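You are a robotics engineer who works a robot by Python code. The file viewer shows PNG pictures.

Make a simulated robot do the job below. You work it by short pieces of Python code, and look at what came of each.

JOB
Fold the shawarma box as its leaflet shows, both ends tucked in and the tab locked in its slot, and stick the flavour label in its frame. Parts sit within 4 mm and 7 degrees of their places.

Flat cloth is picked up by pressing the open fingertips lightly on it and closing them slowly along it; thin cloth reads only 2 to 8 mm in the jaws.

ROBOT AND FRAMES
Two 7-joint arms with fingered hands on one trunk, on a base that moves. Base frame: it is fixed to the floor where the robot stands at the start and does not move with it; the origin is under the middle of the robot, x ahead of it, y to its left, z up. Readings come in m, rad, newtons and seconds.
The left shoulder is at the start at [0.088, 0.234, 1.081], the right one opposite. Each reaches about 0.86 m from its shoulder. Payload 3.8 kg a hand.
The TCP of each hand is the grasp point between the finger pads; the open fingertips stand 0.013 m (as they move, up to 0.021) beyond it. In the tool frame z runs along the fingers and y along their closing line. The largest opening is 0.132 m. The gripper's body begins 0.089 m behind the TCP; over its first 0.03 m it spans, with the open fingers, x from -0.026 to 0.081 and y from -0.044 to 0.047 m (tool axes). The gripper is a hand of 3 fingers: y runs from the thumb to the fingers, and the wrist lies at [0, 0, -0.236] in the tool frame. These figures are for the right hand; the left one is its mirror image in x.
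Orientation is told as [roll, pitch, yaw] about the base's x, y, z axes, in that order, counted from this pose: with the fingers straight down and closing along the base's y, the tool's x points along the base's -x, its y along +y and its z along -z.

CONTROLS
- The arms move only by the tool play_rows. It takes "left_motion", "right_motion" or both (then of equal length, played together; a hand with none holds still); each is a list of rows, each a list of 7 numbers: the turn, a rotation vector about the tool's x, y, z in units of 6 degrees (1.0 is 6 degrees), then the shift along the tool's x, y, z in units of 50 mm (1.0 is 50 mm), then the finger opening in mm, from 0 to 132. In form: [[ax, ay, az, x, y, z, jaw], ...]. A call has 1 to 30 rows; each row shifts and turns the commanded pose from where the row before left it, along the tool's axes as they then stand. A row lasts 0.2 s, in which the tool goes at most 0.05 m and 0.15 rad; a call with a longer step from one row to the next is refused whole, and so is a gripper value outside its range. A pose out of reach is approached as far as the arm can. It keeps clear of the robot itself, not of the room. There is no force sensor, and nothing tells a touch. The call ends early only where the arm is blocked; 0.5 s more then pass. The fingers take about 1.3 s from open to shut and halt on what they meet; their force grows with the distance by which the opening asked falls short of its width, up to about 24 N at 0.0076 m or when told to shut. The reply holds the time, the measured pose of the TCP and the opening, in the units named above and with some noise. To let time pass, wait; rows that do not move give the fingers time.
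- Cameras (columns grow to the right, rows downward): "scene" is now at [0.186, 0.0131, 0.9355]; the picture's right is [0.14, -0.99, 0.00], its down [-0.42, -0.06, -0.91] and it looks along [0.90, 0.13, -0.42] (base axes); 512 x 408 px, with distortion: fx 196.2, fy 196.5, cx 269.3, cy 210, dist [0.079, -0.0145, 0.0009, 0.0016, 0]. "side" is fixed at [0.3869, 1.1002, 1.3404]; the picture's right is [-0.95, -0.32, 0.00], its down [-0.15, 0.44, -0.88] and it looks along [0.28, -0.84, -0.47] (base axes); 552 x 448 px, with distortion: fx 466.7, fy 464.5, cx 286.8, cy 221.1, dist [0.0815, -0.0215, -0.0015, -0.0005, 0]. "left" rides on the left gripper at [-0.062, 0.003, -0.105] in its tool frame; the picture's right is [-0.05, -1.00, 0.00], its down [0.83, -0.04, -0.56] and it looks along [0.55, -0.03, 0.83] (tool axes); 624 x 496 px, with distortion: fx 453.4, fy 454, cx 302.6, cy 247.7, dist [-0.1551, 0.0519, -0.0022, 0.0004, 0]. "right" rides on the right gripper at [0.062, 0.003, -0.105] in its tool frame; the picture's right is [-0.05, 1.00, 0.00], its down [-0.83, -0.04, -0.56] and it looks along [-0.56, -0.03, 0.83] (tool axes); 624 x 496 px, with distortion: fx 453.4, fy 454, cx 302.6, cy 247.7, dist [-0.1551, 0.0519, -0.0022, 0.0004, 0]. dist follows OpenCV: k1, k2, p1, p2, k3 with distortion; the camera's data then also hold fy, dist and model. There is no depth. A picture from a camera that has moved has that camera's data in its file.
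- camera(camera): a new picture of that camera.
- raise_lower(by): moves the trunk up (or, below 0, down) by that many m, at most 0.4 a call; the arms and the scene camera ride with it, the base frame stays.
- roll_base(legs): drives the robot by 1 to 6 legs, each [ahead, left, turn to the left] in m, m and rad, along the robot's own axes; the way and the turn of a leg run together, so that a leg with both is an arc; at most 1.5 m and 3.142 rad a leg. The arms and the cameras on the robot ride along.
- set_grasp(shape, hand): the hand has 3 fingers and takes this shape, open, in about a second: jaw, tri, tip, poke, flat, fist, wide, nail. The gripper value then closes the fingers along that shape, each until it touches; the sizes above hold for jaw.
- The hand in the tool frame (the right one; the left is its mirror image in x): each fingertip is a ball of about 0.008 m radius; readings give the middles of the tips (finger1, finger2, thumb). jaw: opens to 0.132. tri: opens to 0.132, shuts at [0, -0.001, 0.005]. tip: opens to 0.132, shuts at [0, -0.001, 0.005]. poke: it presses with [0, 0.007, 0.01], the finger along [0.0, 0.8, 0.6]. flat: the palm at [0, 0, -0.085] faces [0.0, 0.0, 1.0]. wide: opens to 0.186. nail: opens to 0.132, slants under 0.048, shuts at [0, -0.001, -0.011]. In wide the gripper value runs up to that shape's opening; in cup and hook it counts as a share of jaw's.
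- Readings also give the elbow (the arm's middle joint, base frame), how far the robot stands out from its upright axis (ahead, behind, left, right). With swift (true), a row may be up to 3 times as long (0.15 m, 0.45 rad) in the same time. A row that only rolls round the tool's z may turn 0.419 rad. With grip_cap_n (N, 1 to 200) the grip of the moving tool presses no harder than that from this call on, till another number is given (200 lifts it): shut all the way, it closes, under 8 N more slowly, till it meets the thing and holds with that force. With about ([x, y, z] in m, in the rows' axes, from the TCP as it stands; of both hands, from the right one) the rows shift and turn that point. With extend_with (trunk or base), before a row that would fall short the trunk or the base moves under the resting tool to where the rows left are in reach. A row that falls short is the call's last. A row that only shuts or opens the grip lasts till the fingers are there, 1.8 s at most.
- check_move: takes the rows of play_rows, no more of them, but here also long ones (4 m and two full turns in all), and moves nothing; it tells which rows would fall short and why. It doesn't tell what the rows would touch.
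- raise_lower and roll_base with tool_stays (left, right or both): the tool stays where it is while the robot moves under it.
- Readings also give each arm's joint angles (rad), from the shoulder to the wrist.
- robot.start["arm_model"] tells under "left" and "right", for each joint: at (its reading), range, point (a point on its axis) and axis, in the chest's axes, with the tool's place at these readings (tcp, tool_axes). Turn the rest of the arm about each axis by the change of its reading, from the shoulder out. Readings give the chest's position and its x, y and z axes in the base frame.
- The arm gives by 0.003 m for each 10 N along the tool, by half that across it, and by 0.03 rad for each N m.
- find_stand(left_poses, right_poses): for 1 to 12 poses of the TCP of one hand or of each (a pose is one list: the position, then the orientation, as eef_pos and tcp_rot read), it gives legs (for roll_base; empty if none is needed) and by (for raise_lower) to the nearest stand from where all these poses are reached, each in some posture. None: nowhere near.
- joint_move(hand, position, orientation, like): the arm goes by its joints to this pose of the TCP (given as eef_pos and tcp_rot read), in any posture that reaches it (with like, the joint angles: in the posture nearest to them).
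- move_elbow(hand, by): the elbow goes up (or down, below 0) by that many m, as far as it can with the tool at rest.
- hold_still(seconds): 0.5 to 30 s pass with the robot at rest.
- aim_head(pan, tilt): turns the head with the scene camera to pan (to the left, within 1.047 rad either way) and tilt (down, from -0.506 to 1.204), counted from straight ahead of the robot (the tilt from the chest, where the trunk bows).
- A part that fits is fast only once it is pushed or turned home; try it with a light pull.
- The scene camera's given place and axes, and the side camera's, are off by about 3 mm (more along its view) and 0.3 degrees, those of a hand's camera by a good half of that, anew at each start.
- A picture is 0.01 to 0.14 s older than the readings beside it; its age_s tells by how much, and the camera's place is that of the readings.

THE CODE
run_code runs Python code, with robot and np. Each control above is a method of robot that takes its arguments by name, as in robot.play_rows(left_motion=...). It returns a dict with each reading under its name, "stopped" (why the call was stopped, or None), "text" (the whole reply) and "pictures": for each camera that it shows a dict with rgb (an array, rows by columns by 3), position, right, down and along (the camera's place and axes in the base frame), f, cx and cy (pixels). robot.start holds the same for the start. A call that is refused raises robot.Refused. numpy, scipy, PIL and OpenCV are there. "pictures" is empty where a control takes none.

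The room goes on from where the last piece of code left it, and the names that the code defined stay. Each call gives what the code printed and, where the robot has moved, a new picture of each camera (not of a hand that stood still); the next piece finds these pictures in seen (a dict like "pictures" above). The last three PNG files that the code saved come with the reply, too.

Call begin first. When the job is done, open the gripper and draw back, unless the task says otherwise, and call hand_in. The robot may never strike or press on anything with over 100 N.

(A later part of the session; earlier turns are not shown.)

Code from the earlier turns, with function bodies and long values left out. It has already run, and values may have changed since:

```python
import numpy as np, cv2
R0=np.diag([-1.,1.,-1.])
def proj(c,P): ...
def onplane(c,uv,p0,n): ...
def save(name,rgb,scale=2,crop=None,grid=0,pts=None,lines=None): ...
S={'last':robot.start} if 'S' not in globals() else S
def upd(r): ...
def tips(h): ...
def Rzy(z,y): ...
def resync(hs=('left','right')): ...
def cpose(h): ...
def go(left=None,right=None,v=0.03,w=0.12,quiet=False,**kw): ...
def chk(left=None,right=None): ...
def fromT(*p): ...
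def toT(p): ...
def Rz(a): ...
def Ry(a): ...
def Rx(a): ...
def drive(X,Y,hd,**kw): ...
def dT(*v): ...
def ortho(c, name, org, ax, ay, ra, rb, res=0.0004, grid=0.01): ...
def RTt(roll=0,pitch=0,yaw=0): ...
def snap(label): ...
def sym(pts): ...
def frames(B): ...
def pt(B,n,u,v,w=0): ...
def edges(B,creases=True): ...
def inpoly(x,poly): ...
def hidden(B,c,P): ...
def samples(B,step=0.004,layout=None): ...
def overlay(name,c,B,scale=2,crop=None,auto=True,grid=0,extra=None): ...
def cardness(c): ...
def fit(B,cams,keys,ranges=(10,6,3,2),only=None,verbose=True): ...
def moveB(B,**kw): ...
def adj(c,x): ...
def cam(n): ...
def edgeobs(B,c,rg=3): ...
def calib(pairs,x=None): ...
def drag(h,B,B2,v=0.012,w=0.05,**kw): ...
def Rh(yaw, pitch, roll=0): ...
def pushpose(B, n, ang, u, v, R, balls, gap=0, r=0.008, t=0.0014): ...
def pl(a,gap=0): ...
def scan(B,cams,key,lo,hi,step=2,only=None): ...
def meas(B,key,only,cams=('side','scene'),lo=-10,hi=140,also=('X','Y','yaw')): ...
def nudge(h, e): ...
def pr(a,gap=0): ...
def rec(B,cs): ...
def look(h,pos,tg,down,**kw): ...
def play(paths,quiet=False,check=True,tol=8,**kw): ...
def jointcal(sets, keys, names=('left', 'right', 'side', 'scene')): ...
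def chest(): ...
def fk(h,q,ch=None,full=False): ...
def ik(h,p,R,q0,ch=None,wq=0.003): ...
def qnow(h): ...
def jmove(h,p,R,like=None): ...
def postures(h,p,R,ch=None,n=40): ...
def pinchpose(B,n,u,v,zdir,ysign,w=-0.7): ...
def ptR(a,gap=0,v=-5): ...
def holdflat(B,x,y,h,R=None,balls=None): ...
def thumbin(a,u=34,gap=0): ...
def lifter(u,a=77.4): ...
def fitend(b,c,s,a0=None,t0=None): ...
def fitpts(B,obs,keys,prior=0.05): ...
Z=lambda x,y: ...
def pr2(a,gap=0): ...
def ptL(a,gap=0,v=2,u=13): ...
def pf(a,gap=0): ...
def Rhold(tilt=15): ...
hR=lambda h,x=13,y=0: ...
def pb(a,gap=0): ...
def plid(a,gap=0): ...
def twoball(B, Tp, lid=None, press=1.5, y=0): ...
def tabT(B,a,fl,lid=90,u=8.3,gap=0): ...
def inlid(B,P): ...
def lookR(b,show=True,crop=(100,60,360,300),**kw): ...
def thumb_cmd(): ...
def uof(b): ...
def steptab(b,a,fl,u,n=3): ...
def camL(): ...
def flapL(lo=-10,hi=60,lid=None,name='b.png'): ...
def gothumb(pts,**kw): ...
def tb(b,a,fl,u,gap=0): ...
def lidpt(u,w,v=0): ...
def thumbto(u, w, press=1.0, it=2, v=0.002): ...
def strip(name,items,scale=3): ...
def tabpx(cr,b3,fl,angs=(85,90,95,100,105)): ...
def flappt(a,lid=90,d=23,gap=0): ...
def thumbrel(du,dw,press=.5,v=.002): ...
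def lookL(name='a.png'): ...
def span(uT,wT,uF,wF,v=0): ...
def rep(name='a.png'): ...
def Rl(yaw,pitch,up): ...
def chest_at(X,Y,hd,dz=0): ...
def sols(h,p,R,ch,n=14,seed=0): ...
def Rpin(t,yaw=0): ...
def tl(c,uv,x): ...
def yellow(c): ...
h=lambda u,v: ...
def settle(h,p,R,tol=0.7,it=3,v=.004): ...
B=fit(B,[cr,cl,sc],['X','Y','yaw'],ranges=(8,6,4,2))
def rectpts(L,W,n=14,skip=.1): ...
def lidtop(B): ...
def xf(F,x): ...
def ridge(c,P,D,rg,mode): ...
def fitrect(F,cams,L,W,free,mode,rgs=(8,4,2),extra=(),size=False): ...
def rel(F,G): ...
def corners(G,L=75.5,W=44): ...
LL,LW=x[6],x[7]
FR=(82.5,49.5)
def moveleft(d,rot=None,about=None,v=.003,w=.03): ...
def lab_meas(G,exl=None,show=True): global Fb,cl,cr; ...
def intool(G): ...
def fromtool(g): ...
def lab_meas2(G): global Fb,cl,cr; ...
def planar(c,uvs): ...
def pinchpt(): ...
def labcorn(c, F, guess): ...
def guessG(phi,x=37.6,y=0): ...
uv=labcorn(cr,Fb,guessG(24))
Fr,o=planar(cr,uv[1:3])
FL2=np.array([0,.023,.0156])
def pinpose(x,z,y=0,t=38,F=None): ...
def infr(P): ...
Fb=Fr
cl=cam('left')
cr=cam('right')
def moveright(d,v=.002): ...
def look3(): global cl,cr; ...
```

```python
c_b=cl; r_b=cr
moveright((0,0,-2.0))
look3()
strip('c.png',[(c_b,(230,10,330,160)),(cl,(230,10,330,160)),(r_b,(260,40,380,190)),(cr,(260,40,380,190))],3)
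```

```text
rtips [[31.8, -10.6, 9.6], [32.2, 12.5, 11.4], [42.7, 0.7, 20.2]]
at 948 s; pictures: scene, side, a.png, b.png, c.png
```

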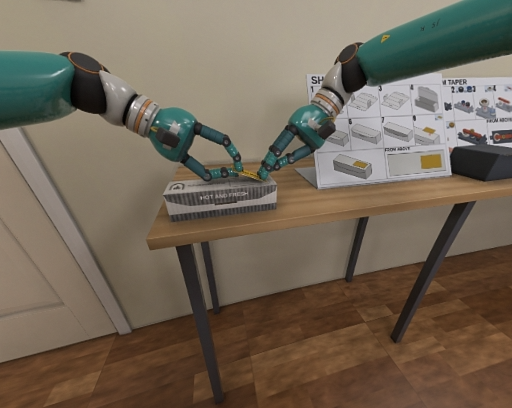

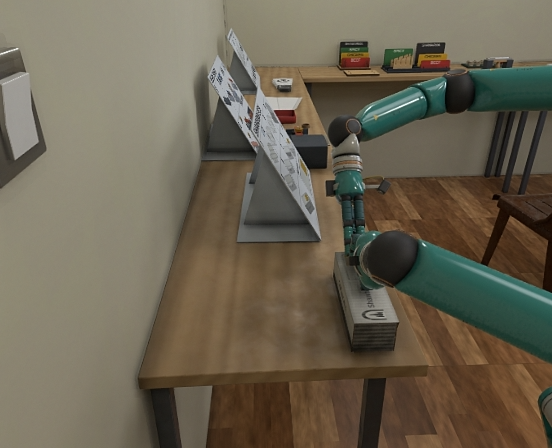

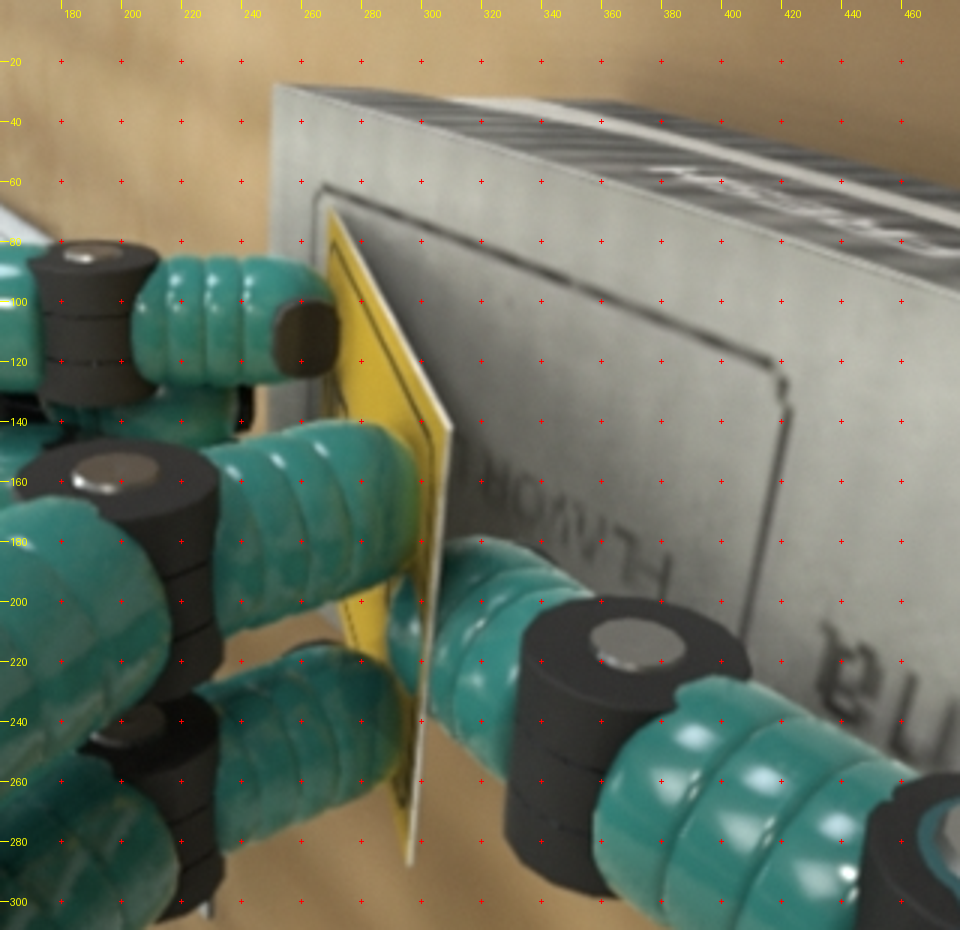

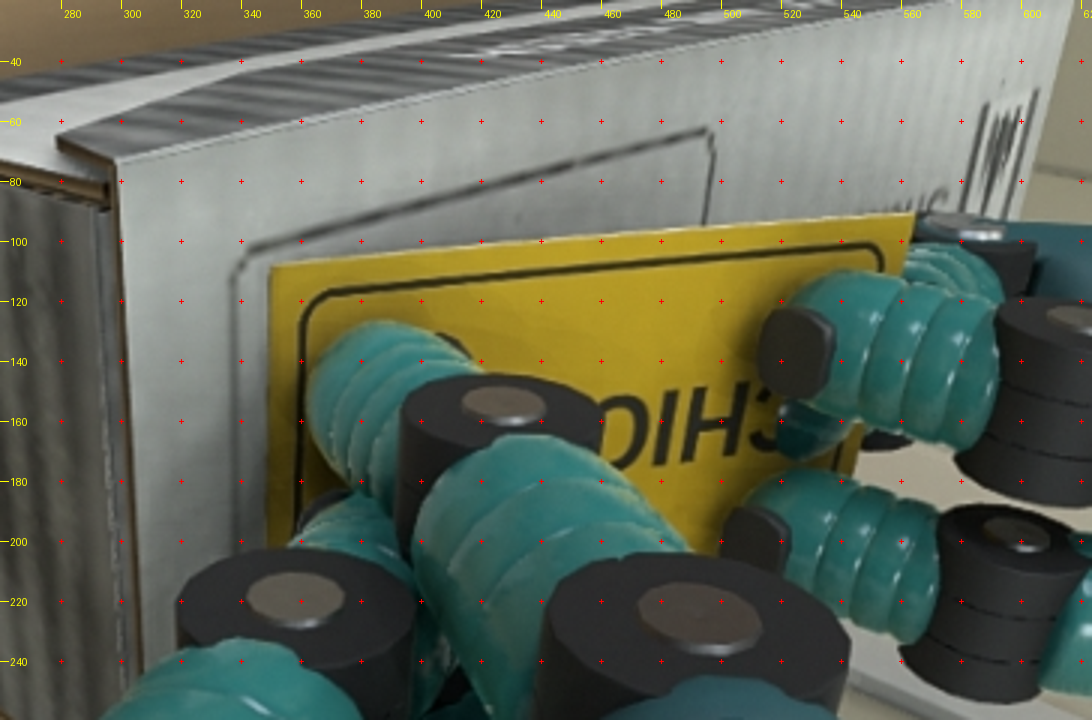

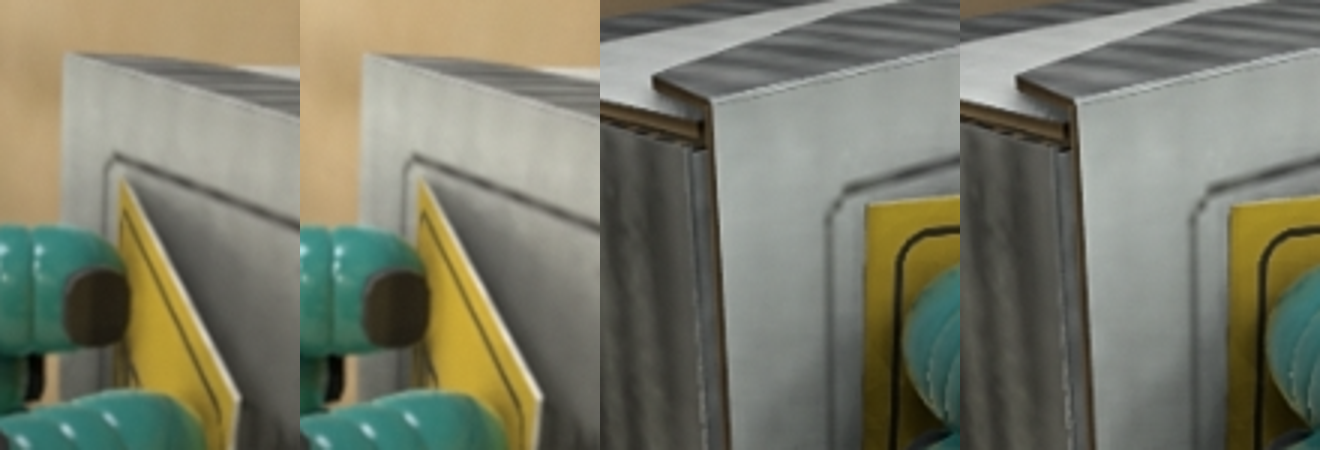

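```python
p,R=cpose('left')
go(left=[(p+R@[0,.003,0],R,7.0)],v=.001); upd(robot.hold_still(seconds=1))
print(S['last']['left_gripper_width'],infr(tips('left')),infr(tips('right')))
look3()
```

```text
left at [  78.1 -166.6   90.8] err(T) [ 1.1  2.  -1. ] rot [0.2 0.  0.3] w 0.006 q [ 1.32  0.5  -0.68  1.11  1.77 -1.14 -1.04]
0.0083 [[-14.6, -10.0, 37.0], [-13.7, 15.0, 37.5], [-28.2, 3.0, 19.3]] [[31.7, -10.4, 9.6], [32.1, 12.7, 11.4], [42.7, 0.9, 20.1]]
at 950 s; pictures: scene, left, side, a.png, b.png, c.png
```

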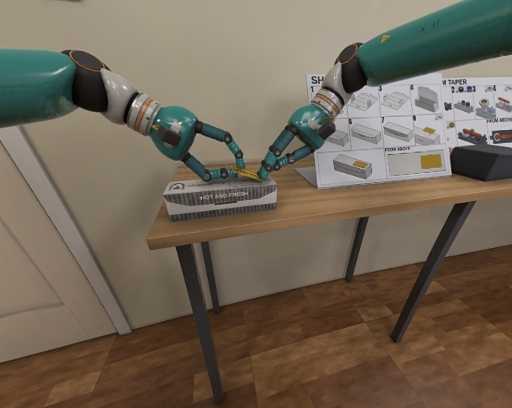

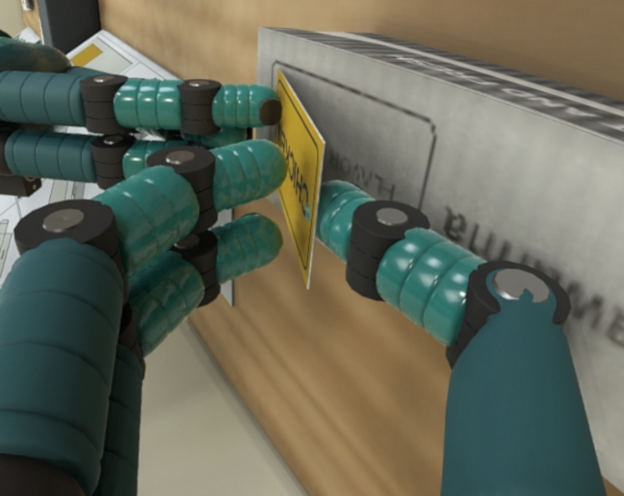

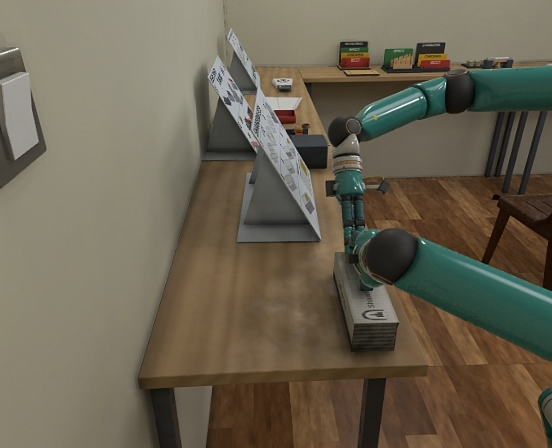

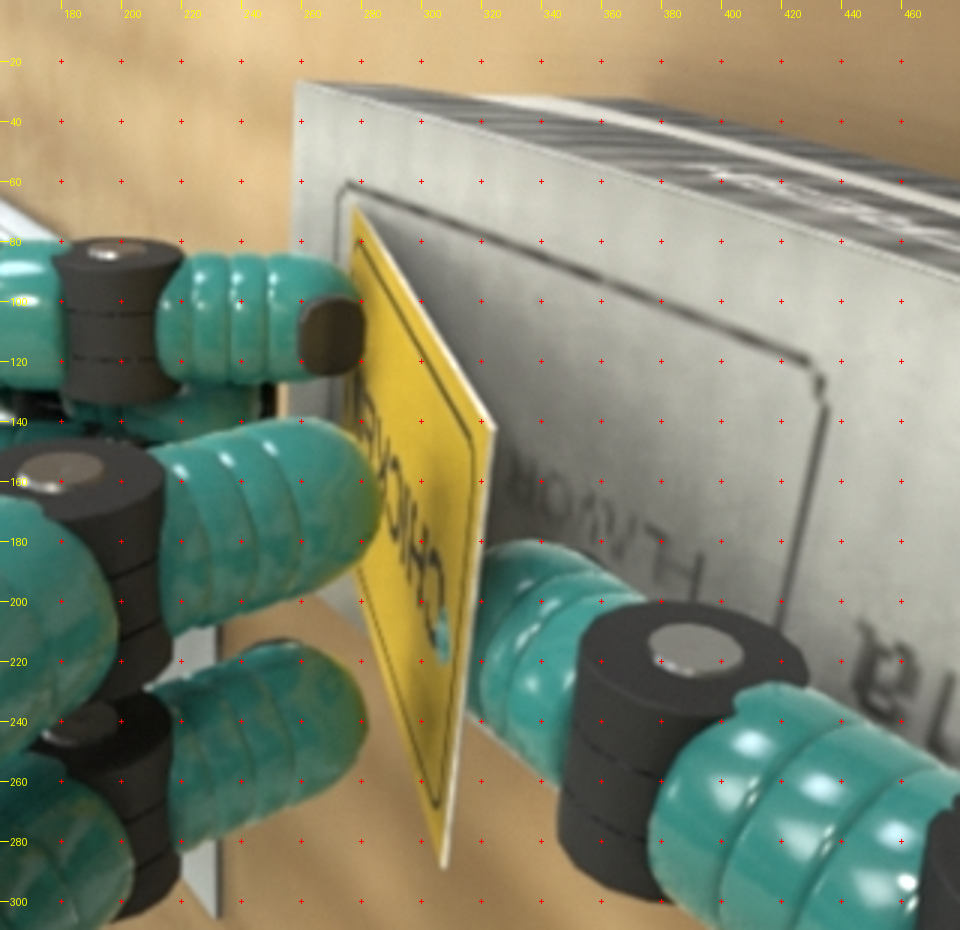

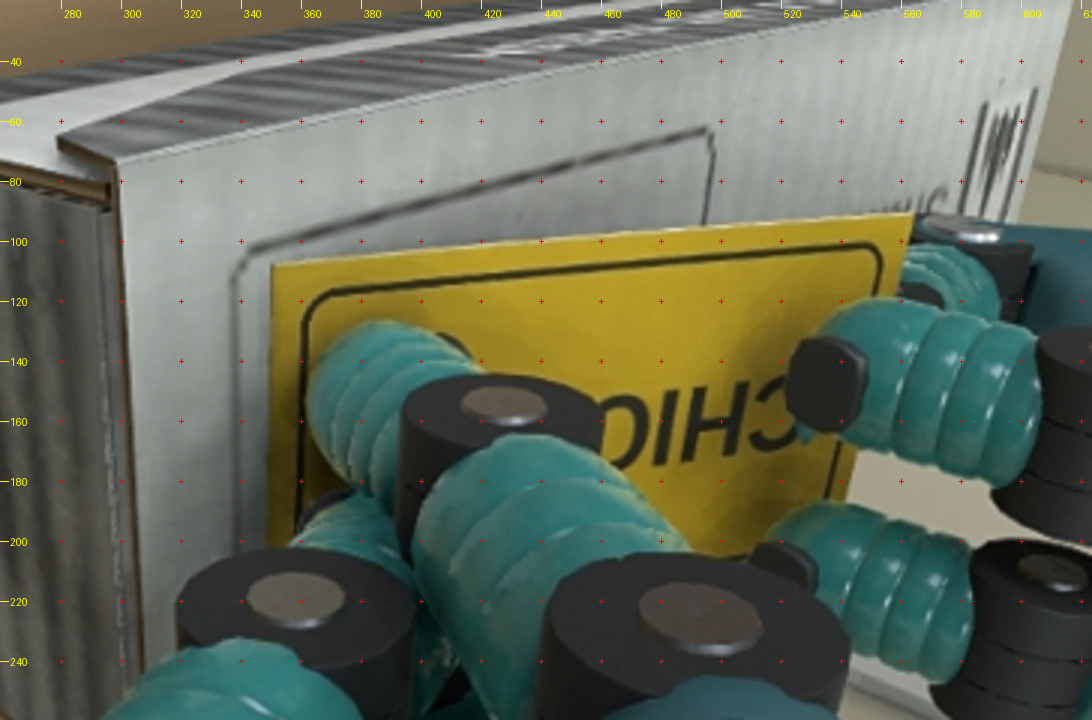

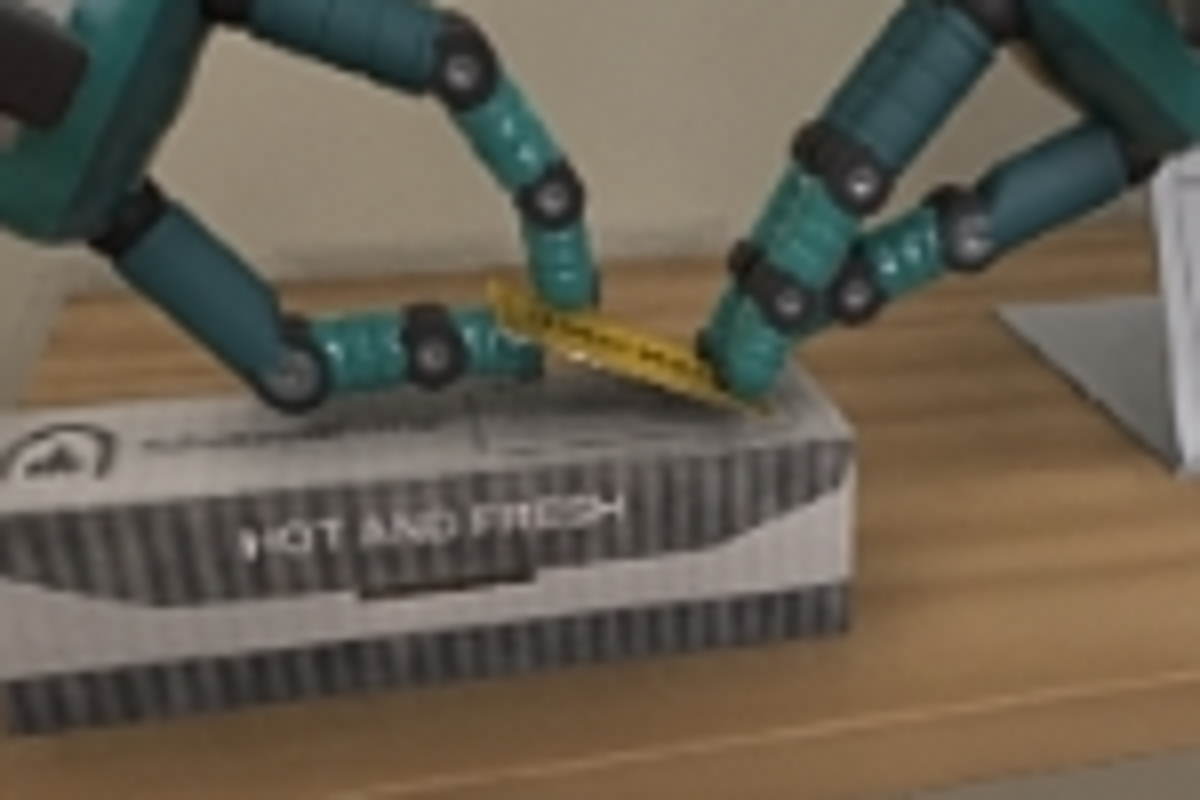

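```python
moveleft((-5,-.8,0),v=.0012)
print(infr(tips('left')),infr(tips('right')))
look3()
```

```text
left at [  75.7 -163.    90.2] err(T) [-0.5  0.6 -1.6] rot [0.2 0.  0.3] w 0.0058 q [ 1.31  0.52 -0.68  1.13  1.77 -1.14 -1.04]
[[-18.6, -12.3, 36.4], [-17.7, 12.7, 36.9], [-30.9, 0.1, 19.4]] [[31.6, -10.4, 9.4], [32.0, 12.7, 11.2], [42.6, 0.9, 19.9]]
at 952 s; pictures: scene, left, side, a.png, b.png, c.png
```

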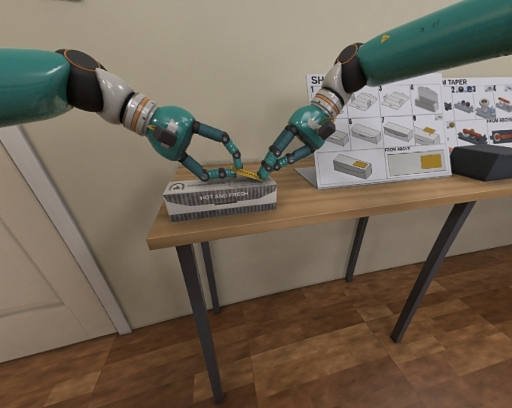

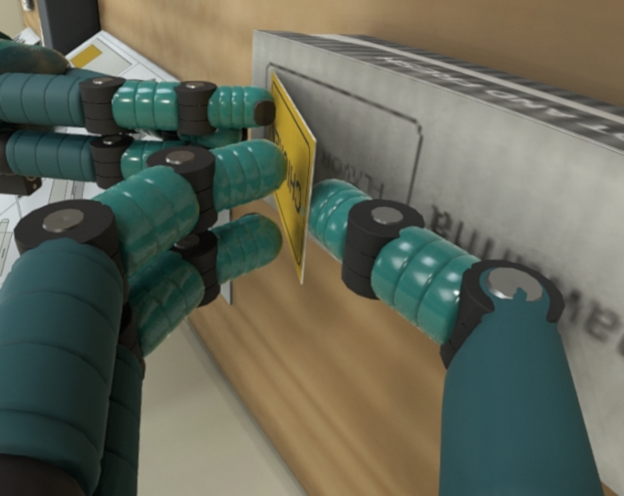

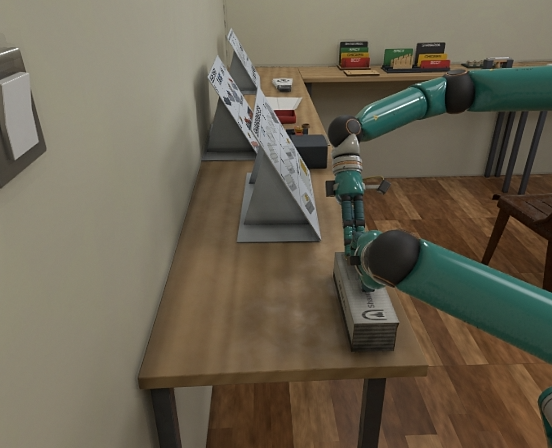

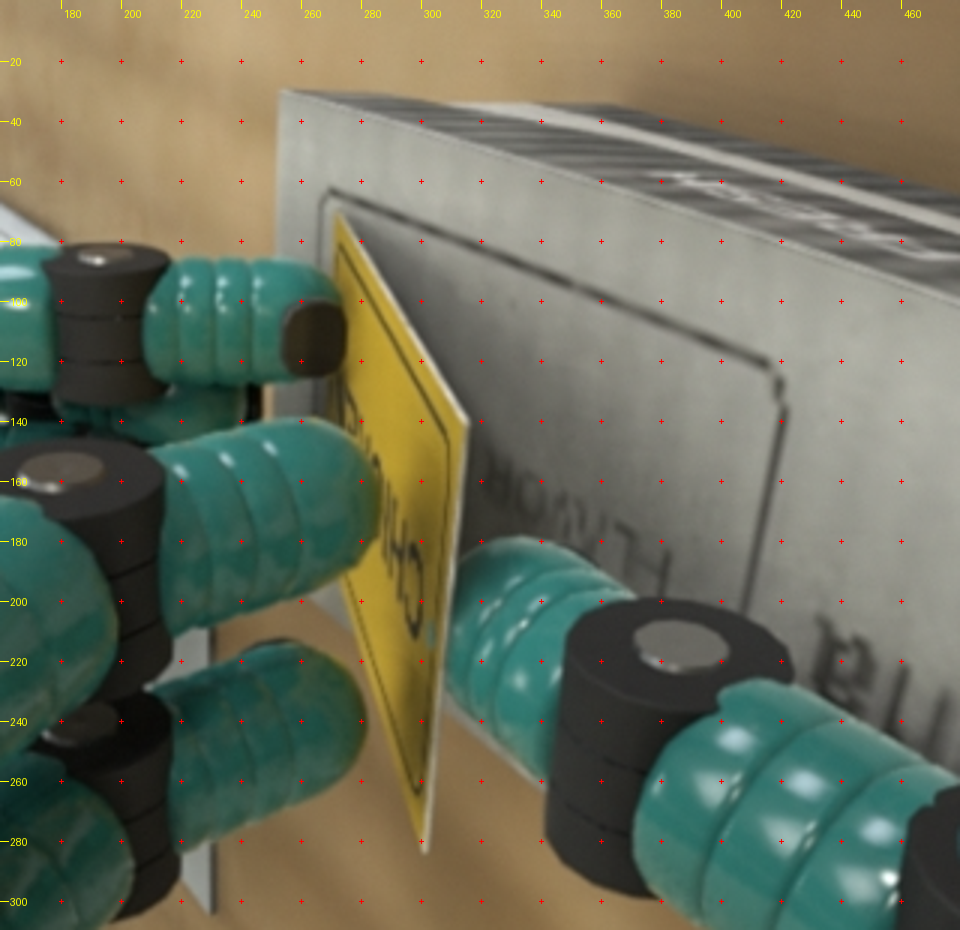

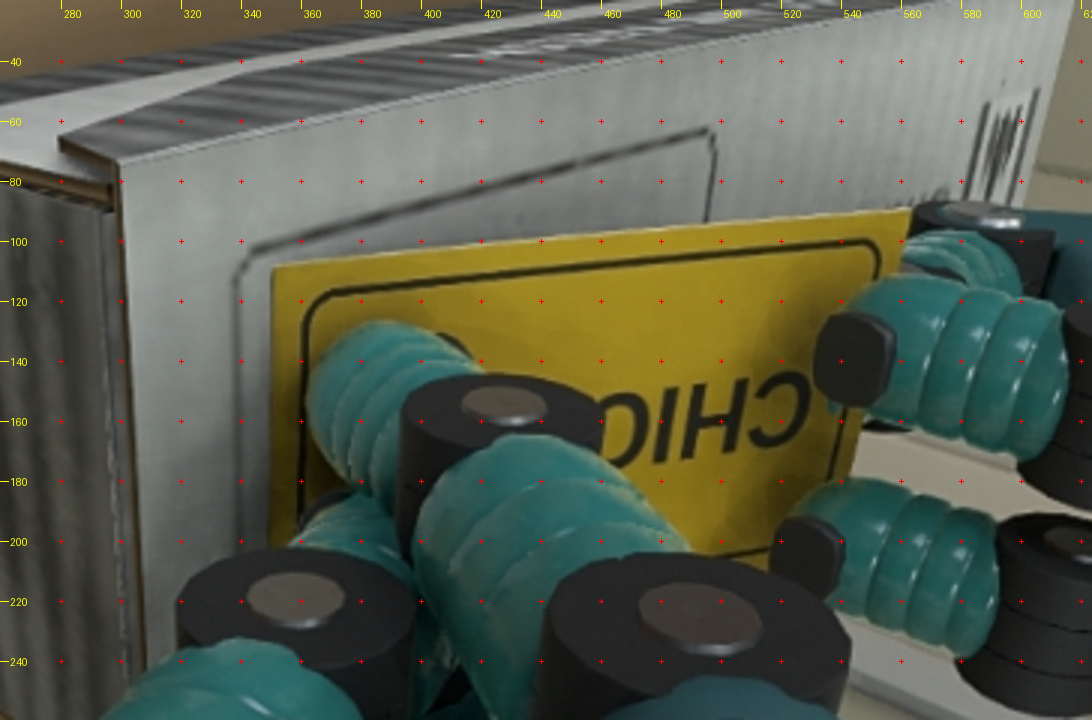

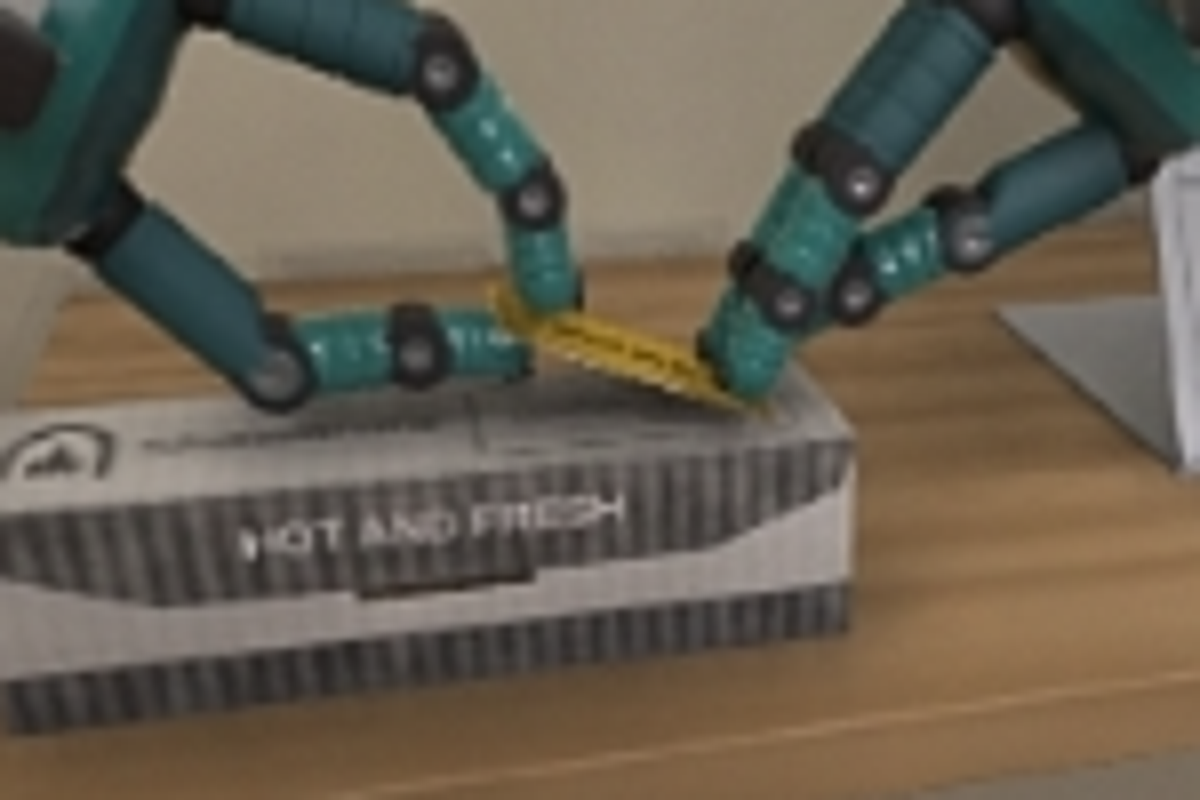

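```python
moveleft((-9,0,.3),v=.0012); print(infr(tips('left'))); cm=cam('left'); rm=cam('right')
moveleft((-16,0,1),v=.0015); upd(robot.hold_still(seconds=1))
print(infr(tips('left')),infr(tips('right')))
look3()
strip('c.png',[(cm,(230,10,450,300)),(rm,(280,40,624,240))],2)
```

```text
left at [  77.5 -152.9   91.9] err(T) [ 1.3  1.8 -0.2] rot [0.2 0.  0.5] w 0.0054 q [ 1.3   0.53 -0.67  1.13  1.78 -1.16 -1.04]
[[-28.7, -10.5, 38.1], [-27.8, 14.5, 38.6], [-41.0, 2.0, 19.4]]
  left at [  75.6 -136.8   92.2] err(T) [-0.6  1.9 -0.9] rot [0.2 0.  0.3] w 0.0089 q [ 1.29  0.58 -0.67  1.18  1.8  -1.16 -1.04]
[[-43.5, -12.4, 38.5], [-43.0, 11.9, 40.3], [-58.1, 0.1, 20.1]] [[31.0, -10.4, 8.5], [31.3, 12.7, 10.2], [41.9, 0.9, 19.0]]
at 957 s; pictures: scene, left, side, a.png, b.png, c.png
```

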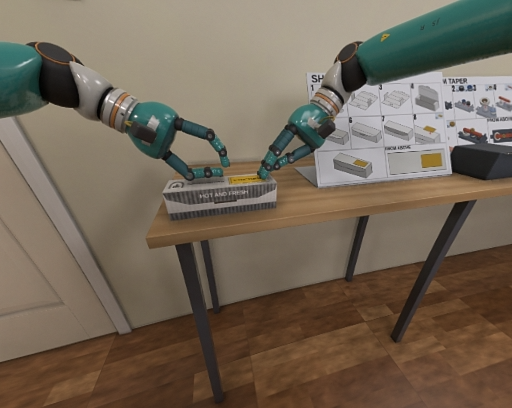

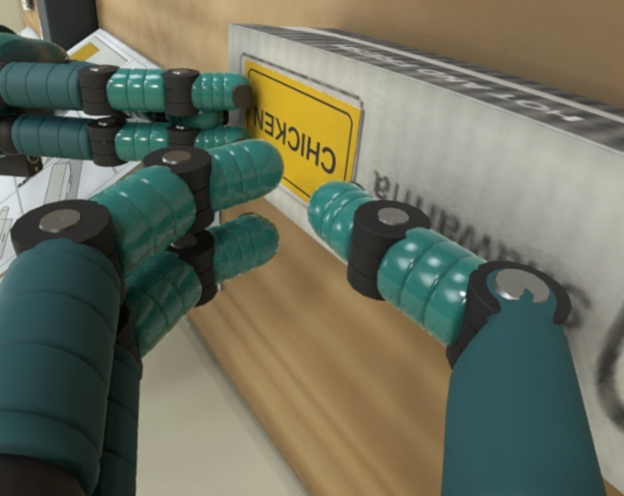

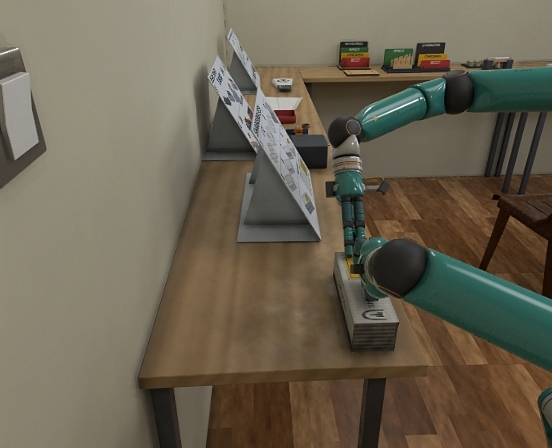

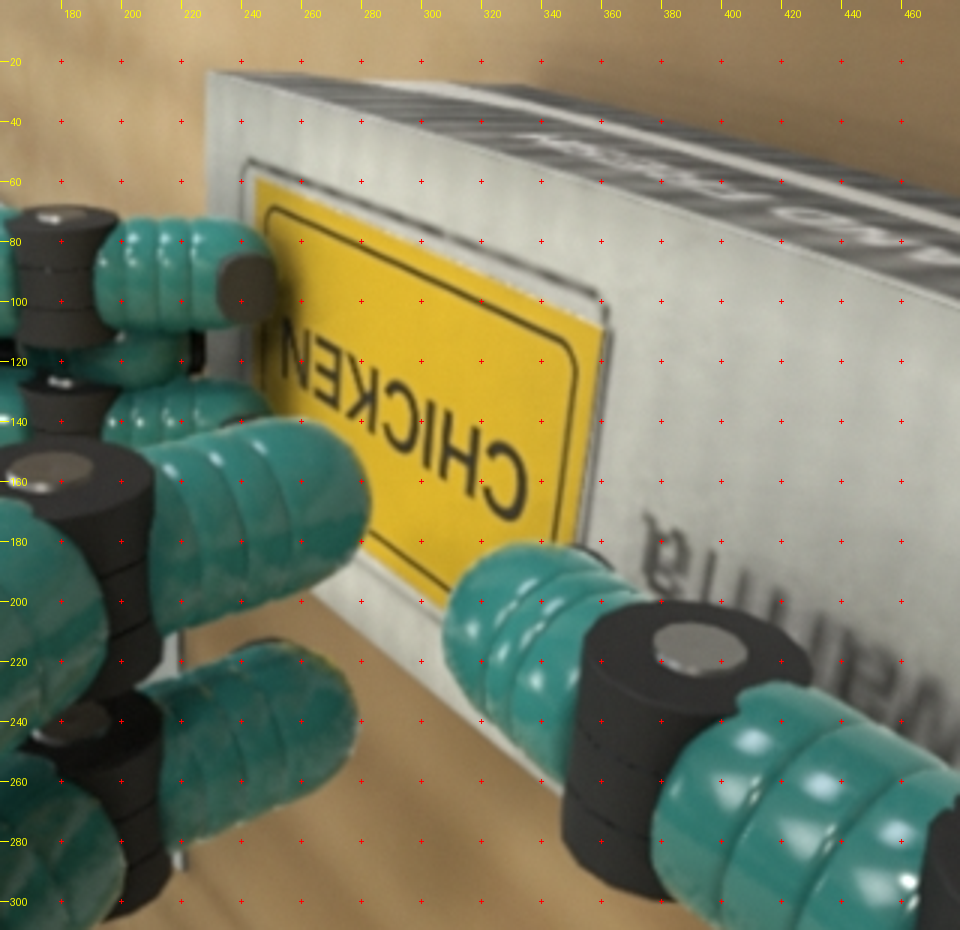

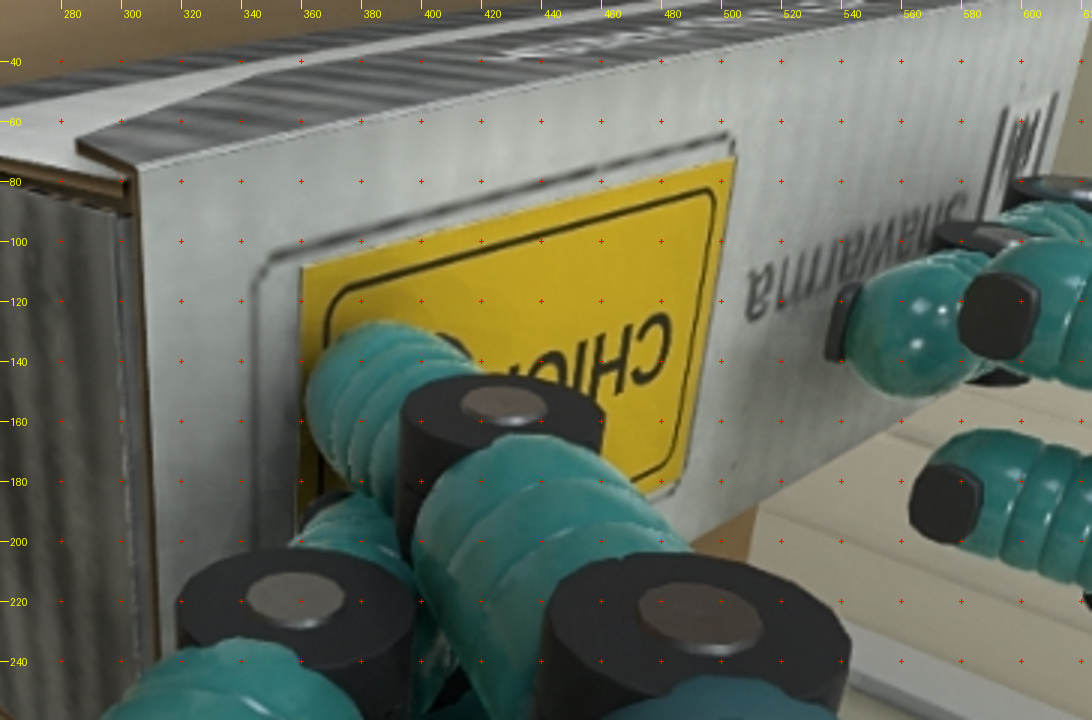

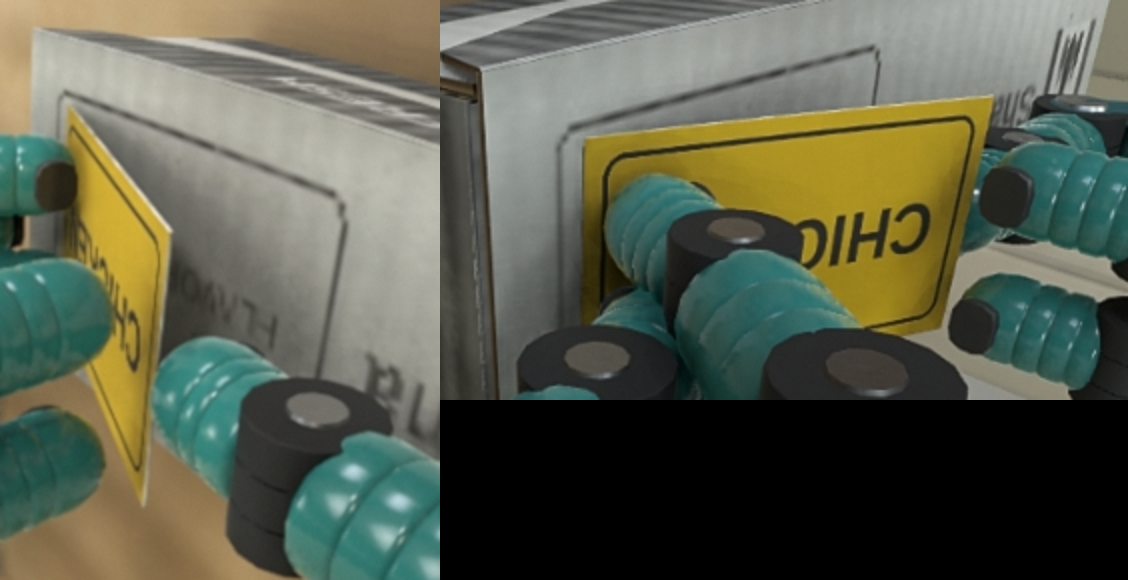

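```python
moveright((0,0,8),v=.002)
go(left=[(fromT(.076,-.06,.14),Rl(-90,33,1))],right=[pinpose(40,70,0,30)],v=.015,w=.06)
go(right=[(fromT(.078,-.195,.16),Rpin(10))],v=.015,w=.06)
def labelfit(show='a.png'):
    global Fb,B
    c=cam('right'); B=fit(B,[c,cam('side'),cam('scene')],['X','Y','yaw'],ranges=(8,4,2))
    F,_=fitrect(lidtop(B),[c],*FR,[0,1,5],'line',rgs=(6,3,2)) if False else (None,None)
    return c
cr=labelfit(); save('a.png',cr,4,crop=(140,0,420,200),grid=20)
```

```text
rtips [[32.1, -11.9, 16.0], [32.4, 11.2, 17.8], [43.0, -0.6, 26.6]]
  left at [ 77.3 -58.9 139.9] err(T) [ 1.3  1.1 -0.1] rot [-0.2  0.1  0.1] w 0.0089 q [ 1.26  0.74 -0.56  1.26  1.88 -1.27 -1.06]
  right at [  77.2 -258.4  132.3] err(T) [0.8 0.4 0.6] rot [ 0.2 -0.3 -0.3] w 0.0002 q [ 1.7   1.05 -1.3   1.29 -1.05  1.23  2.09]
  right at [  79.1 -195.6  161.3] err(T) [ 1.1 -0.6  1.3] rot [ 0.2 -0.1 -0.1] w 0.0002 q [ 1.96  0.81 -1.45  1.22 -1.25  1.4   2.38]
{'X': 76.1, 'Y': -136.3, 'yaw': 0.2} n 1085 med 0.5
at 962 s; pictures: scene, right, left, side, a.png
```

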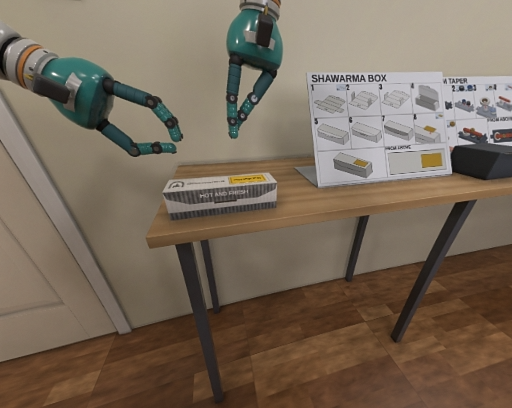

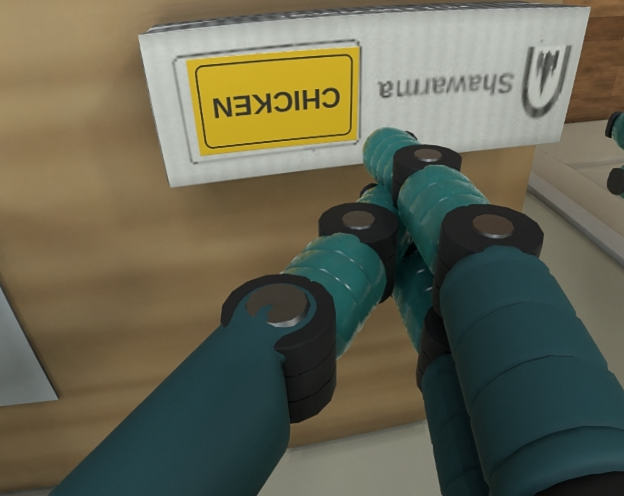

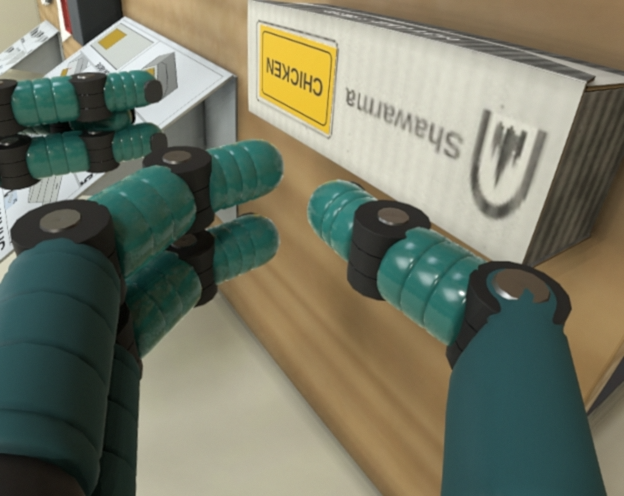

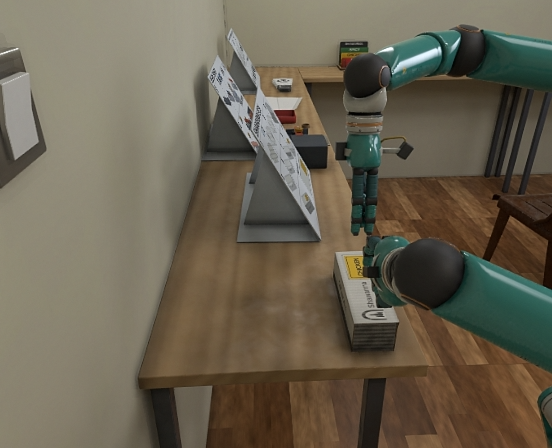

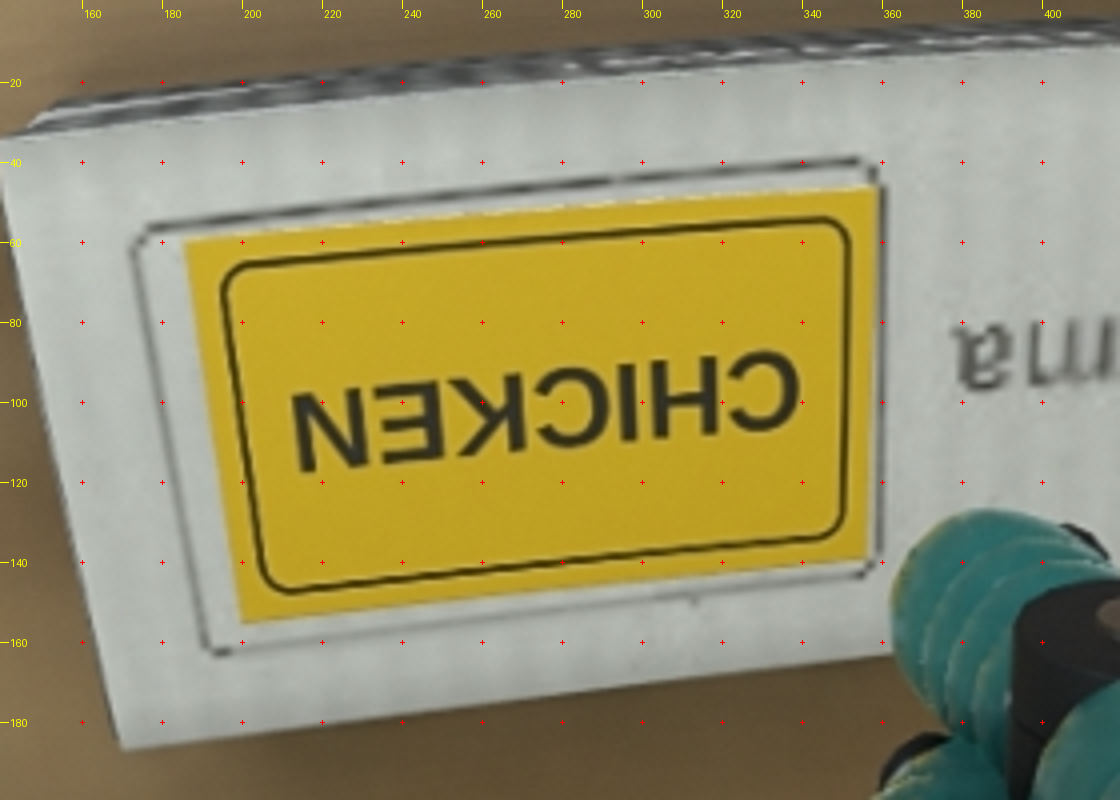

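```python
cl=cam('left'); F=lidtop(B)
pl=lambda c,uv,h=0:np.round((onplane(c,uv,F[0]+F[1][:,2]*h/1000,F[1][:,2])-F[0])@F[1]*1000,1)[:2].tolist()
print('frame',[pl(cr,u) for u in ((180,56),(350,39.7),(195,162.5),(352,143),(173.3,65),(190,155),(360,50),(359.3,135))])
uv=labcorn(cr,F,(F[0]+F[1]@[-.002,0,.0004],F[1])); print(np.round(uv,1).tolist()); print('label',[pl(cr,u,.4) for u in uv])
uvl=labcorn(cl,F,(F[0]+F[1]@[-.002,0,.0004],F[1])); print('label L',[pl(cl,u,.4) for u in uvl])
G,x=fitrect((F[0]+F[1]@[-.002,0,.0004],F[1]),[cr,cl],LL,LW,range(6),'edge',size=True)
save('a.png',cl,7,crop=(240,5,360,150),grid=10)
```

```text
frame [[39.5, -24.9], [-34.4, -25.1], [41.2, 24.0], [-35.4, 23.6], [42.9, -21.6], [42.9, 19.9], [-39.0, -20.3], [-39.1, 19.9]]
  rect [ 2.1 -0.5  0.  -4.1  0.2 -0.8 75.2 44.4] n [56] med 0.23
[[358.8, 46.8], [185.4, 60.5], [200.8, 154.9], [355.0, 139.0]]
label [[-38.3, -21.8], [37.5, -22.9], [37.8, 20.4], [-36.8, 21.6]]
  rect [ 4.8  2.3 -2.5  0.2 -1.  -1.3 75.2 44.4] n [56] med 0.21
label L [[-39.6, -20.0], [36.3, -21.3], [37.7, 22.6], [-38.3, 23.5]]
  rect [ 1.9 -0.5 -0.7  0.3 -0.4 -1.1 75.6 43.4] n [56, 28] med 0.15
at 962 s; pictures: a.png
```

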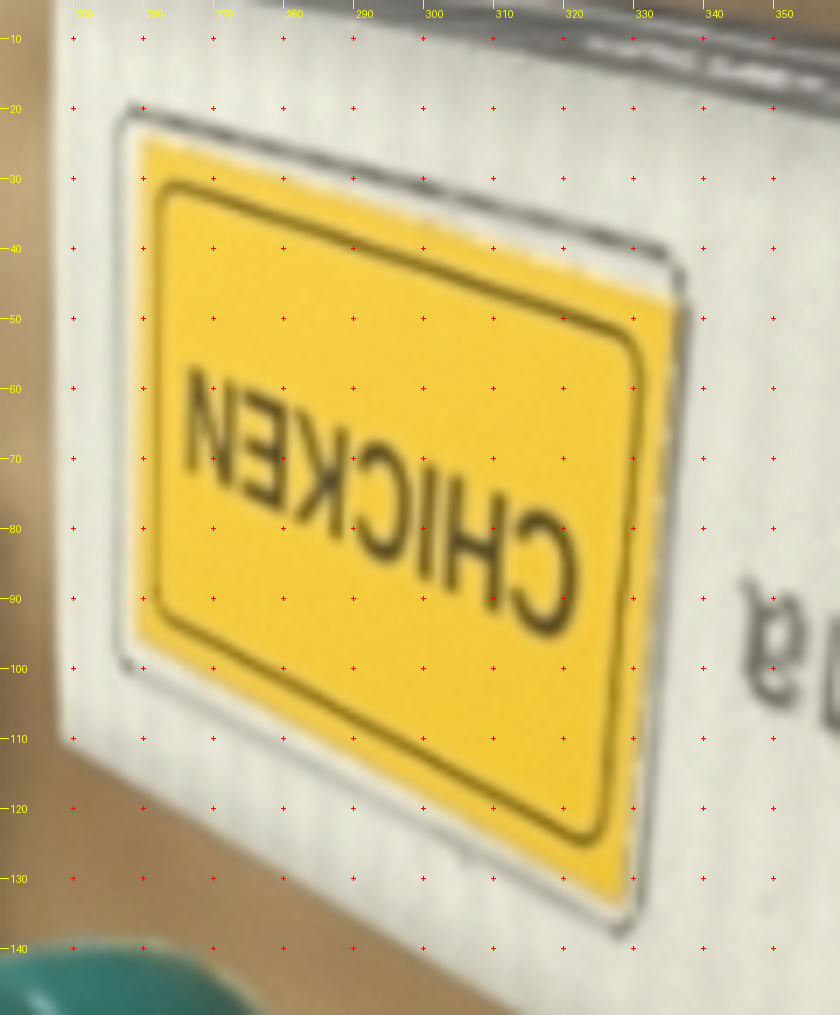

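```python
Fb=(F[0]+F[1]@[.0001,-.0007,0],F[1])   # label centre
go(left=[(fromT(.076,.02,.16),Rl(-90,30,1))],right=[pinpose(0,25,0,24)],v=.015,w=.06)
for x in (0,-25,25):
    go(right=[pinpose(x,14,0,24)],v=.008,quiet=True)
    go(right=[pinpose(x+.3,5.2,0,24)],v=.002,quiet=True); upd(robot.hold_still(seconds=2.5)); print(x,infr(tips('right')))
    if x==0: cP=cam('right')
    go(right=[pinpose(x+.3,16,0,24)],v=.003,quiet=True)
go(right=[pinpose(25,50,0,20),(fromT(.078,-.195,.16),Rpin(10))],v=.015,w=.06)
cr=cam('right'); save('a.png',cr,4,crop=(140,0,420,200),grid=20); save('b.png',cP,2)
```

```text
left at [ 74.2  23.2 161.6] err(T) [-1.8  3.2  1.6] rot [0.3 0.1 0.1] w 0.0089 q [ 1.2   0.87 -0.47  1.23  2.   -1.39 -1.17]
  right at [  73.2 -219.2   91.8] err(T) [-1.5 -2.2  2.2] rot [-0.  -0.2 -0.1] w 0.0002 q [ 1.72  0.94 -1.37  1.3  -1.18  1.18  2.22]
0 [[-0.1, -11.3, 6.8], [0.2, 11.8, 7.7], [8.0, 0.0, 19.7]]
-25 [[-24.9, -10.8, 7.5], [-24.6, 12.2, 8.4], [-16.8, 0.5, 20.4]]
25 [[24.6, -10.9, 6.4], [24.8, 12.2, 7.3], [32.7, 0.4, 19.3]]
  right at [  77.8 -196.1  160.4] err(T) [-0.2 -1.1  0.4] rot [ 0.3 -0.3  0.1] w 0.0002 q [ 1.95  0.82 -1.43  1.24 -1.27  1.4   2.39]
at 984 s; pictures: scene, left, side, a.png, b.png
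```

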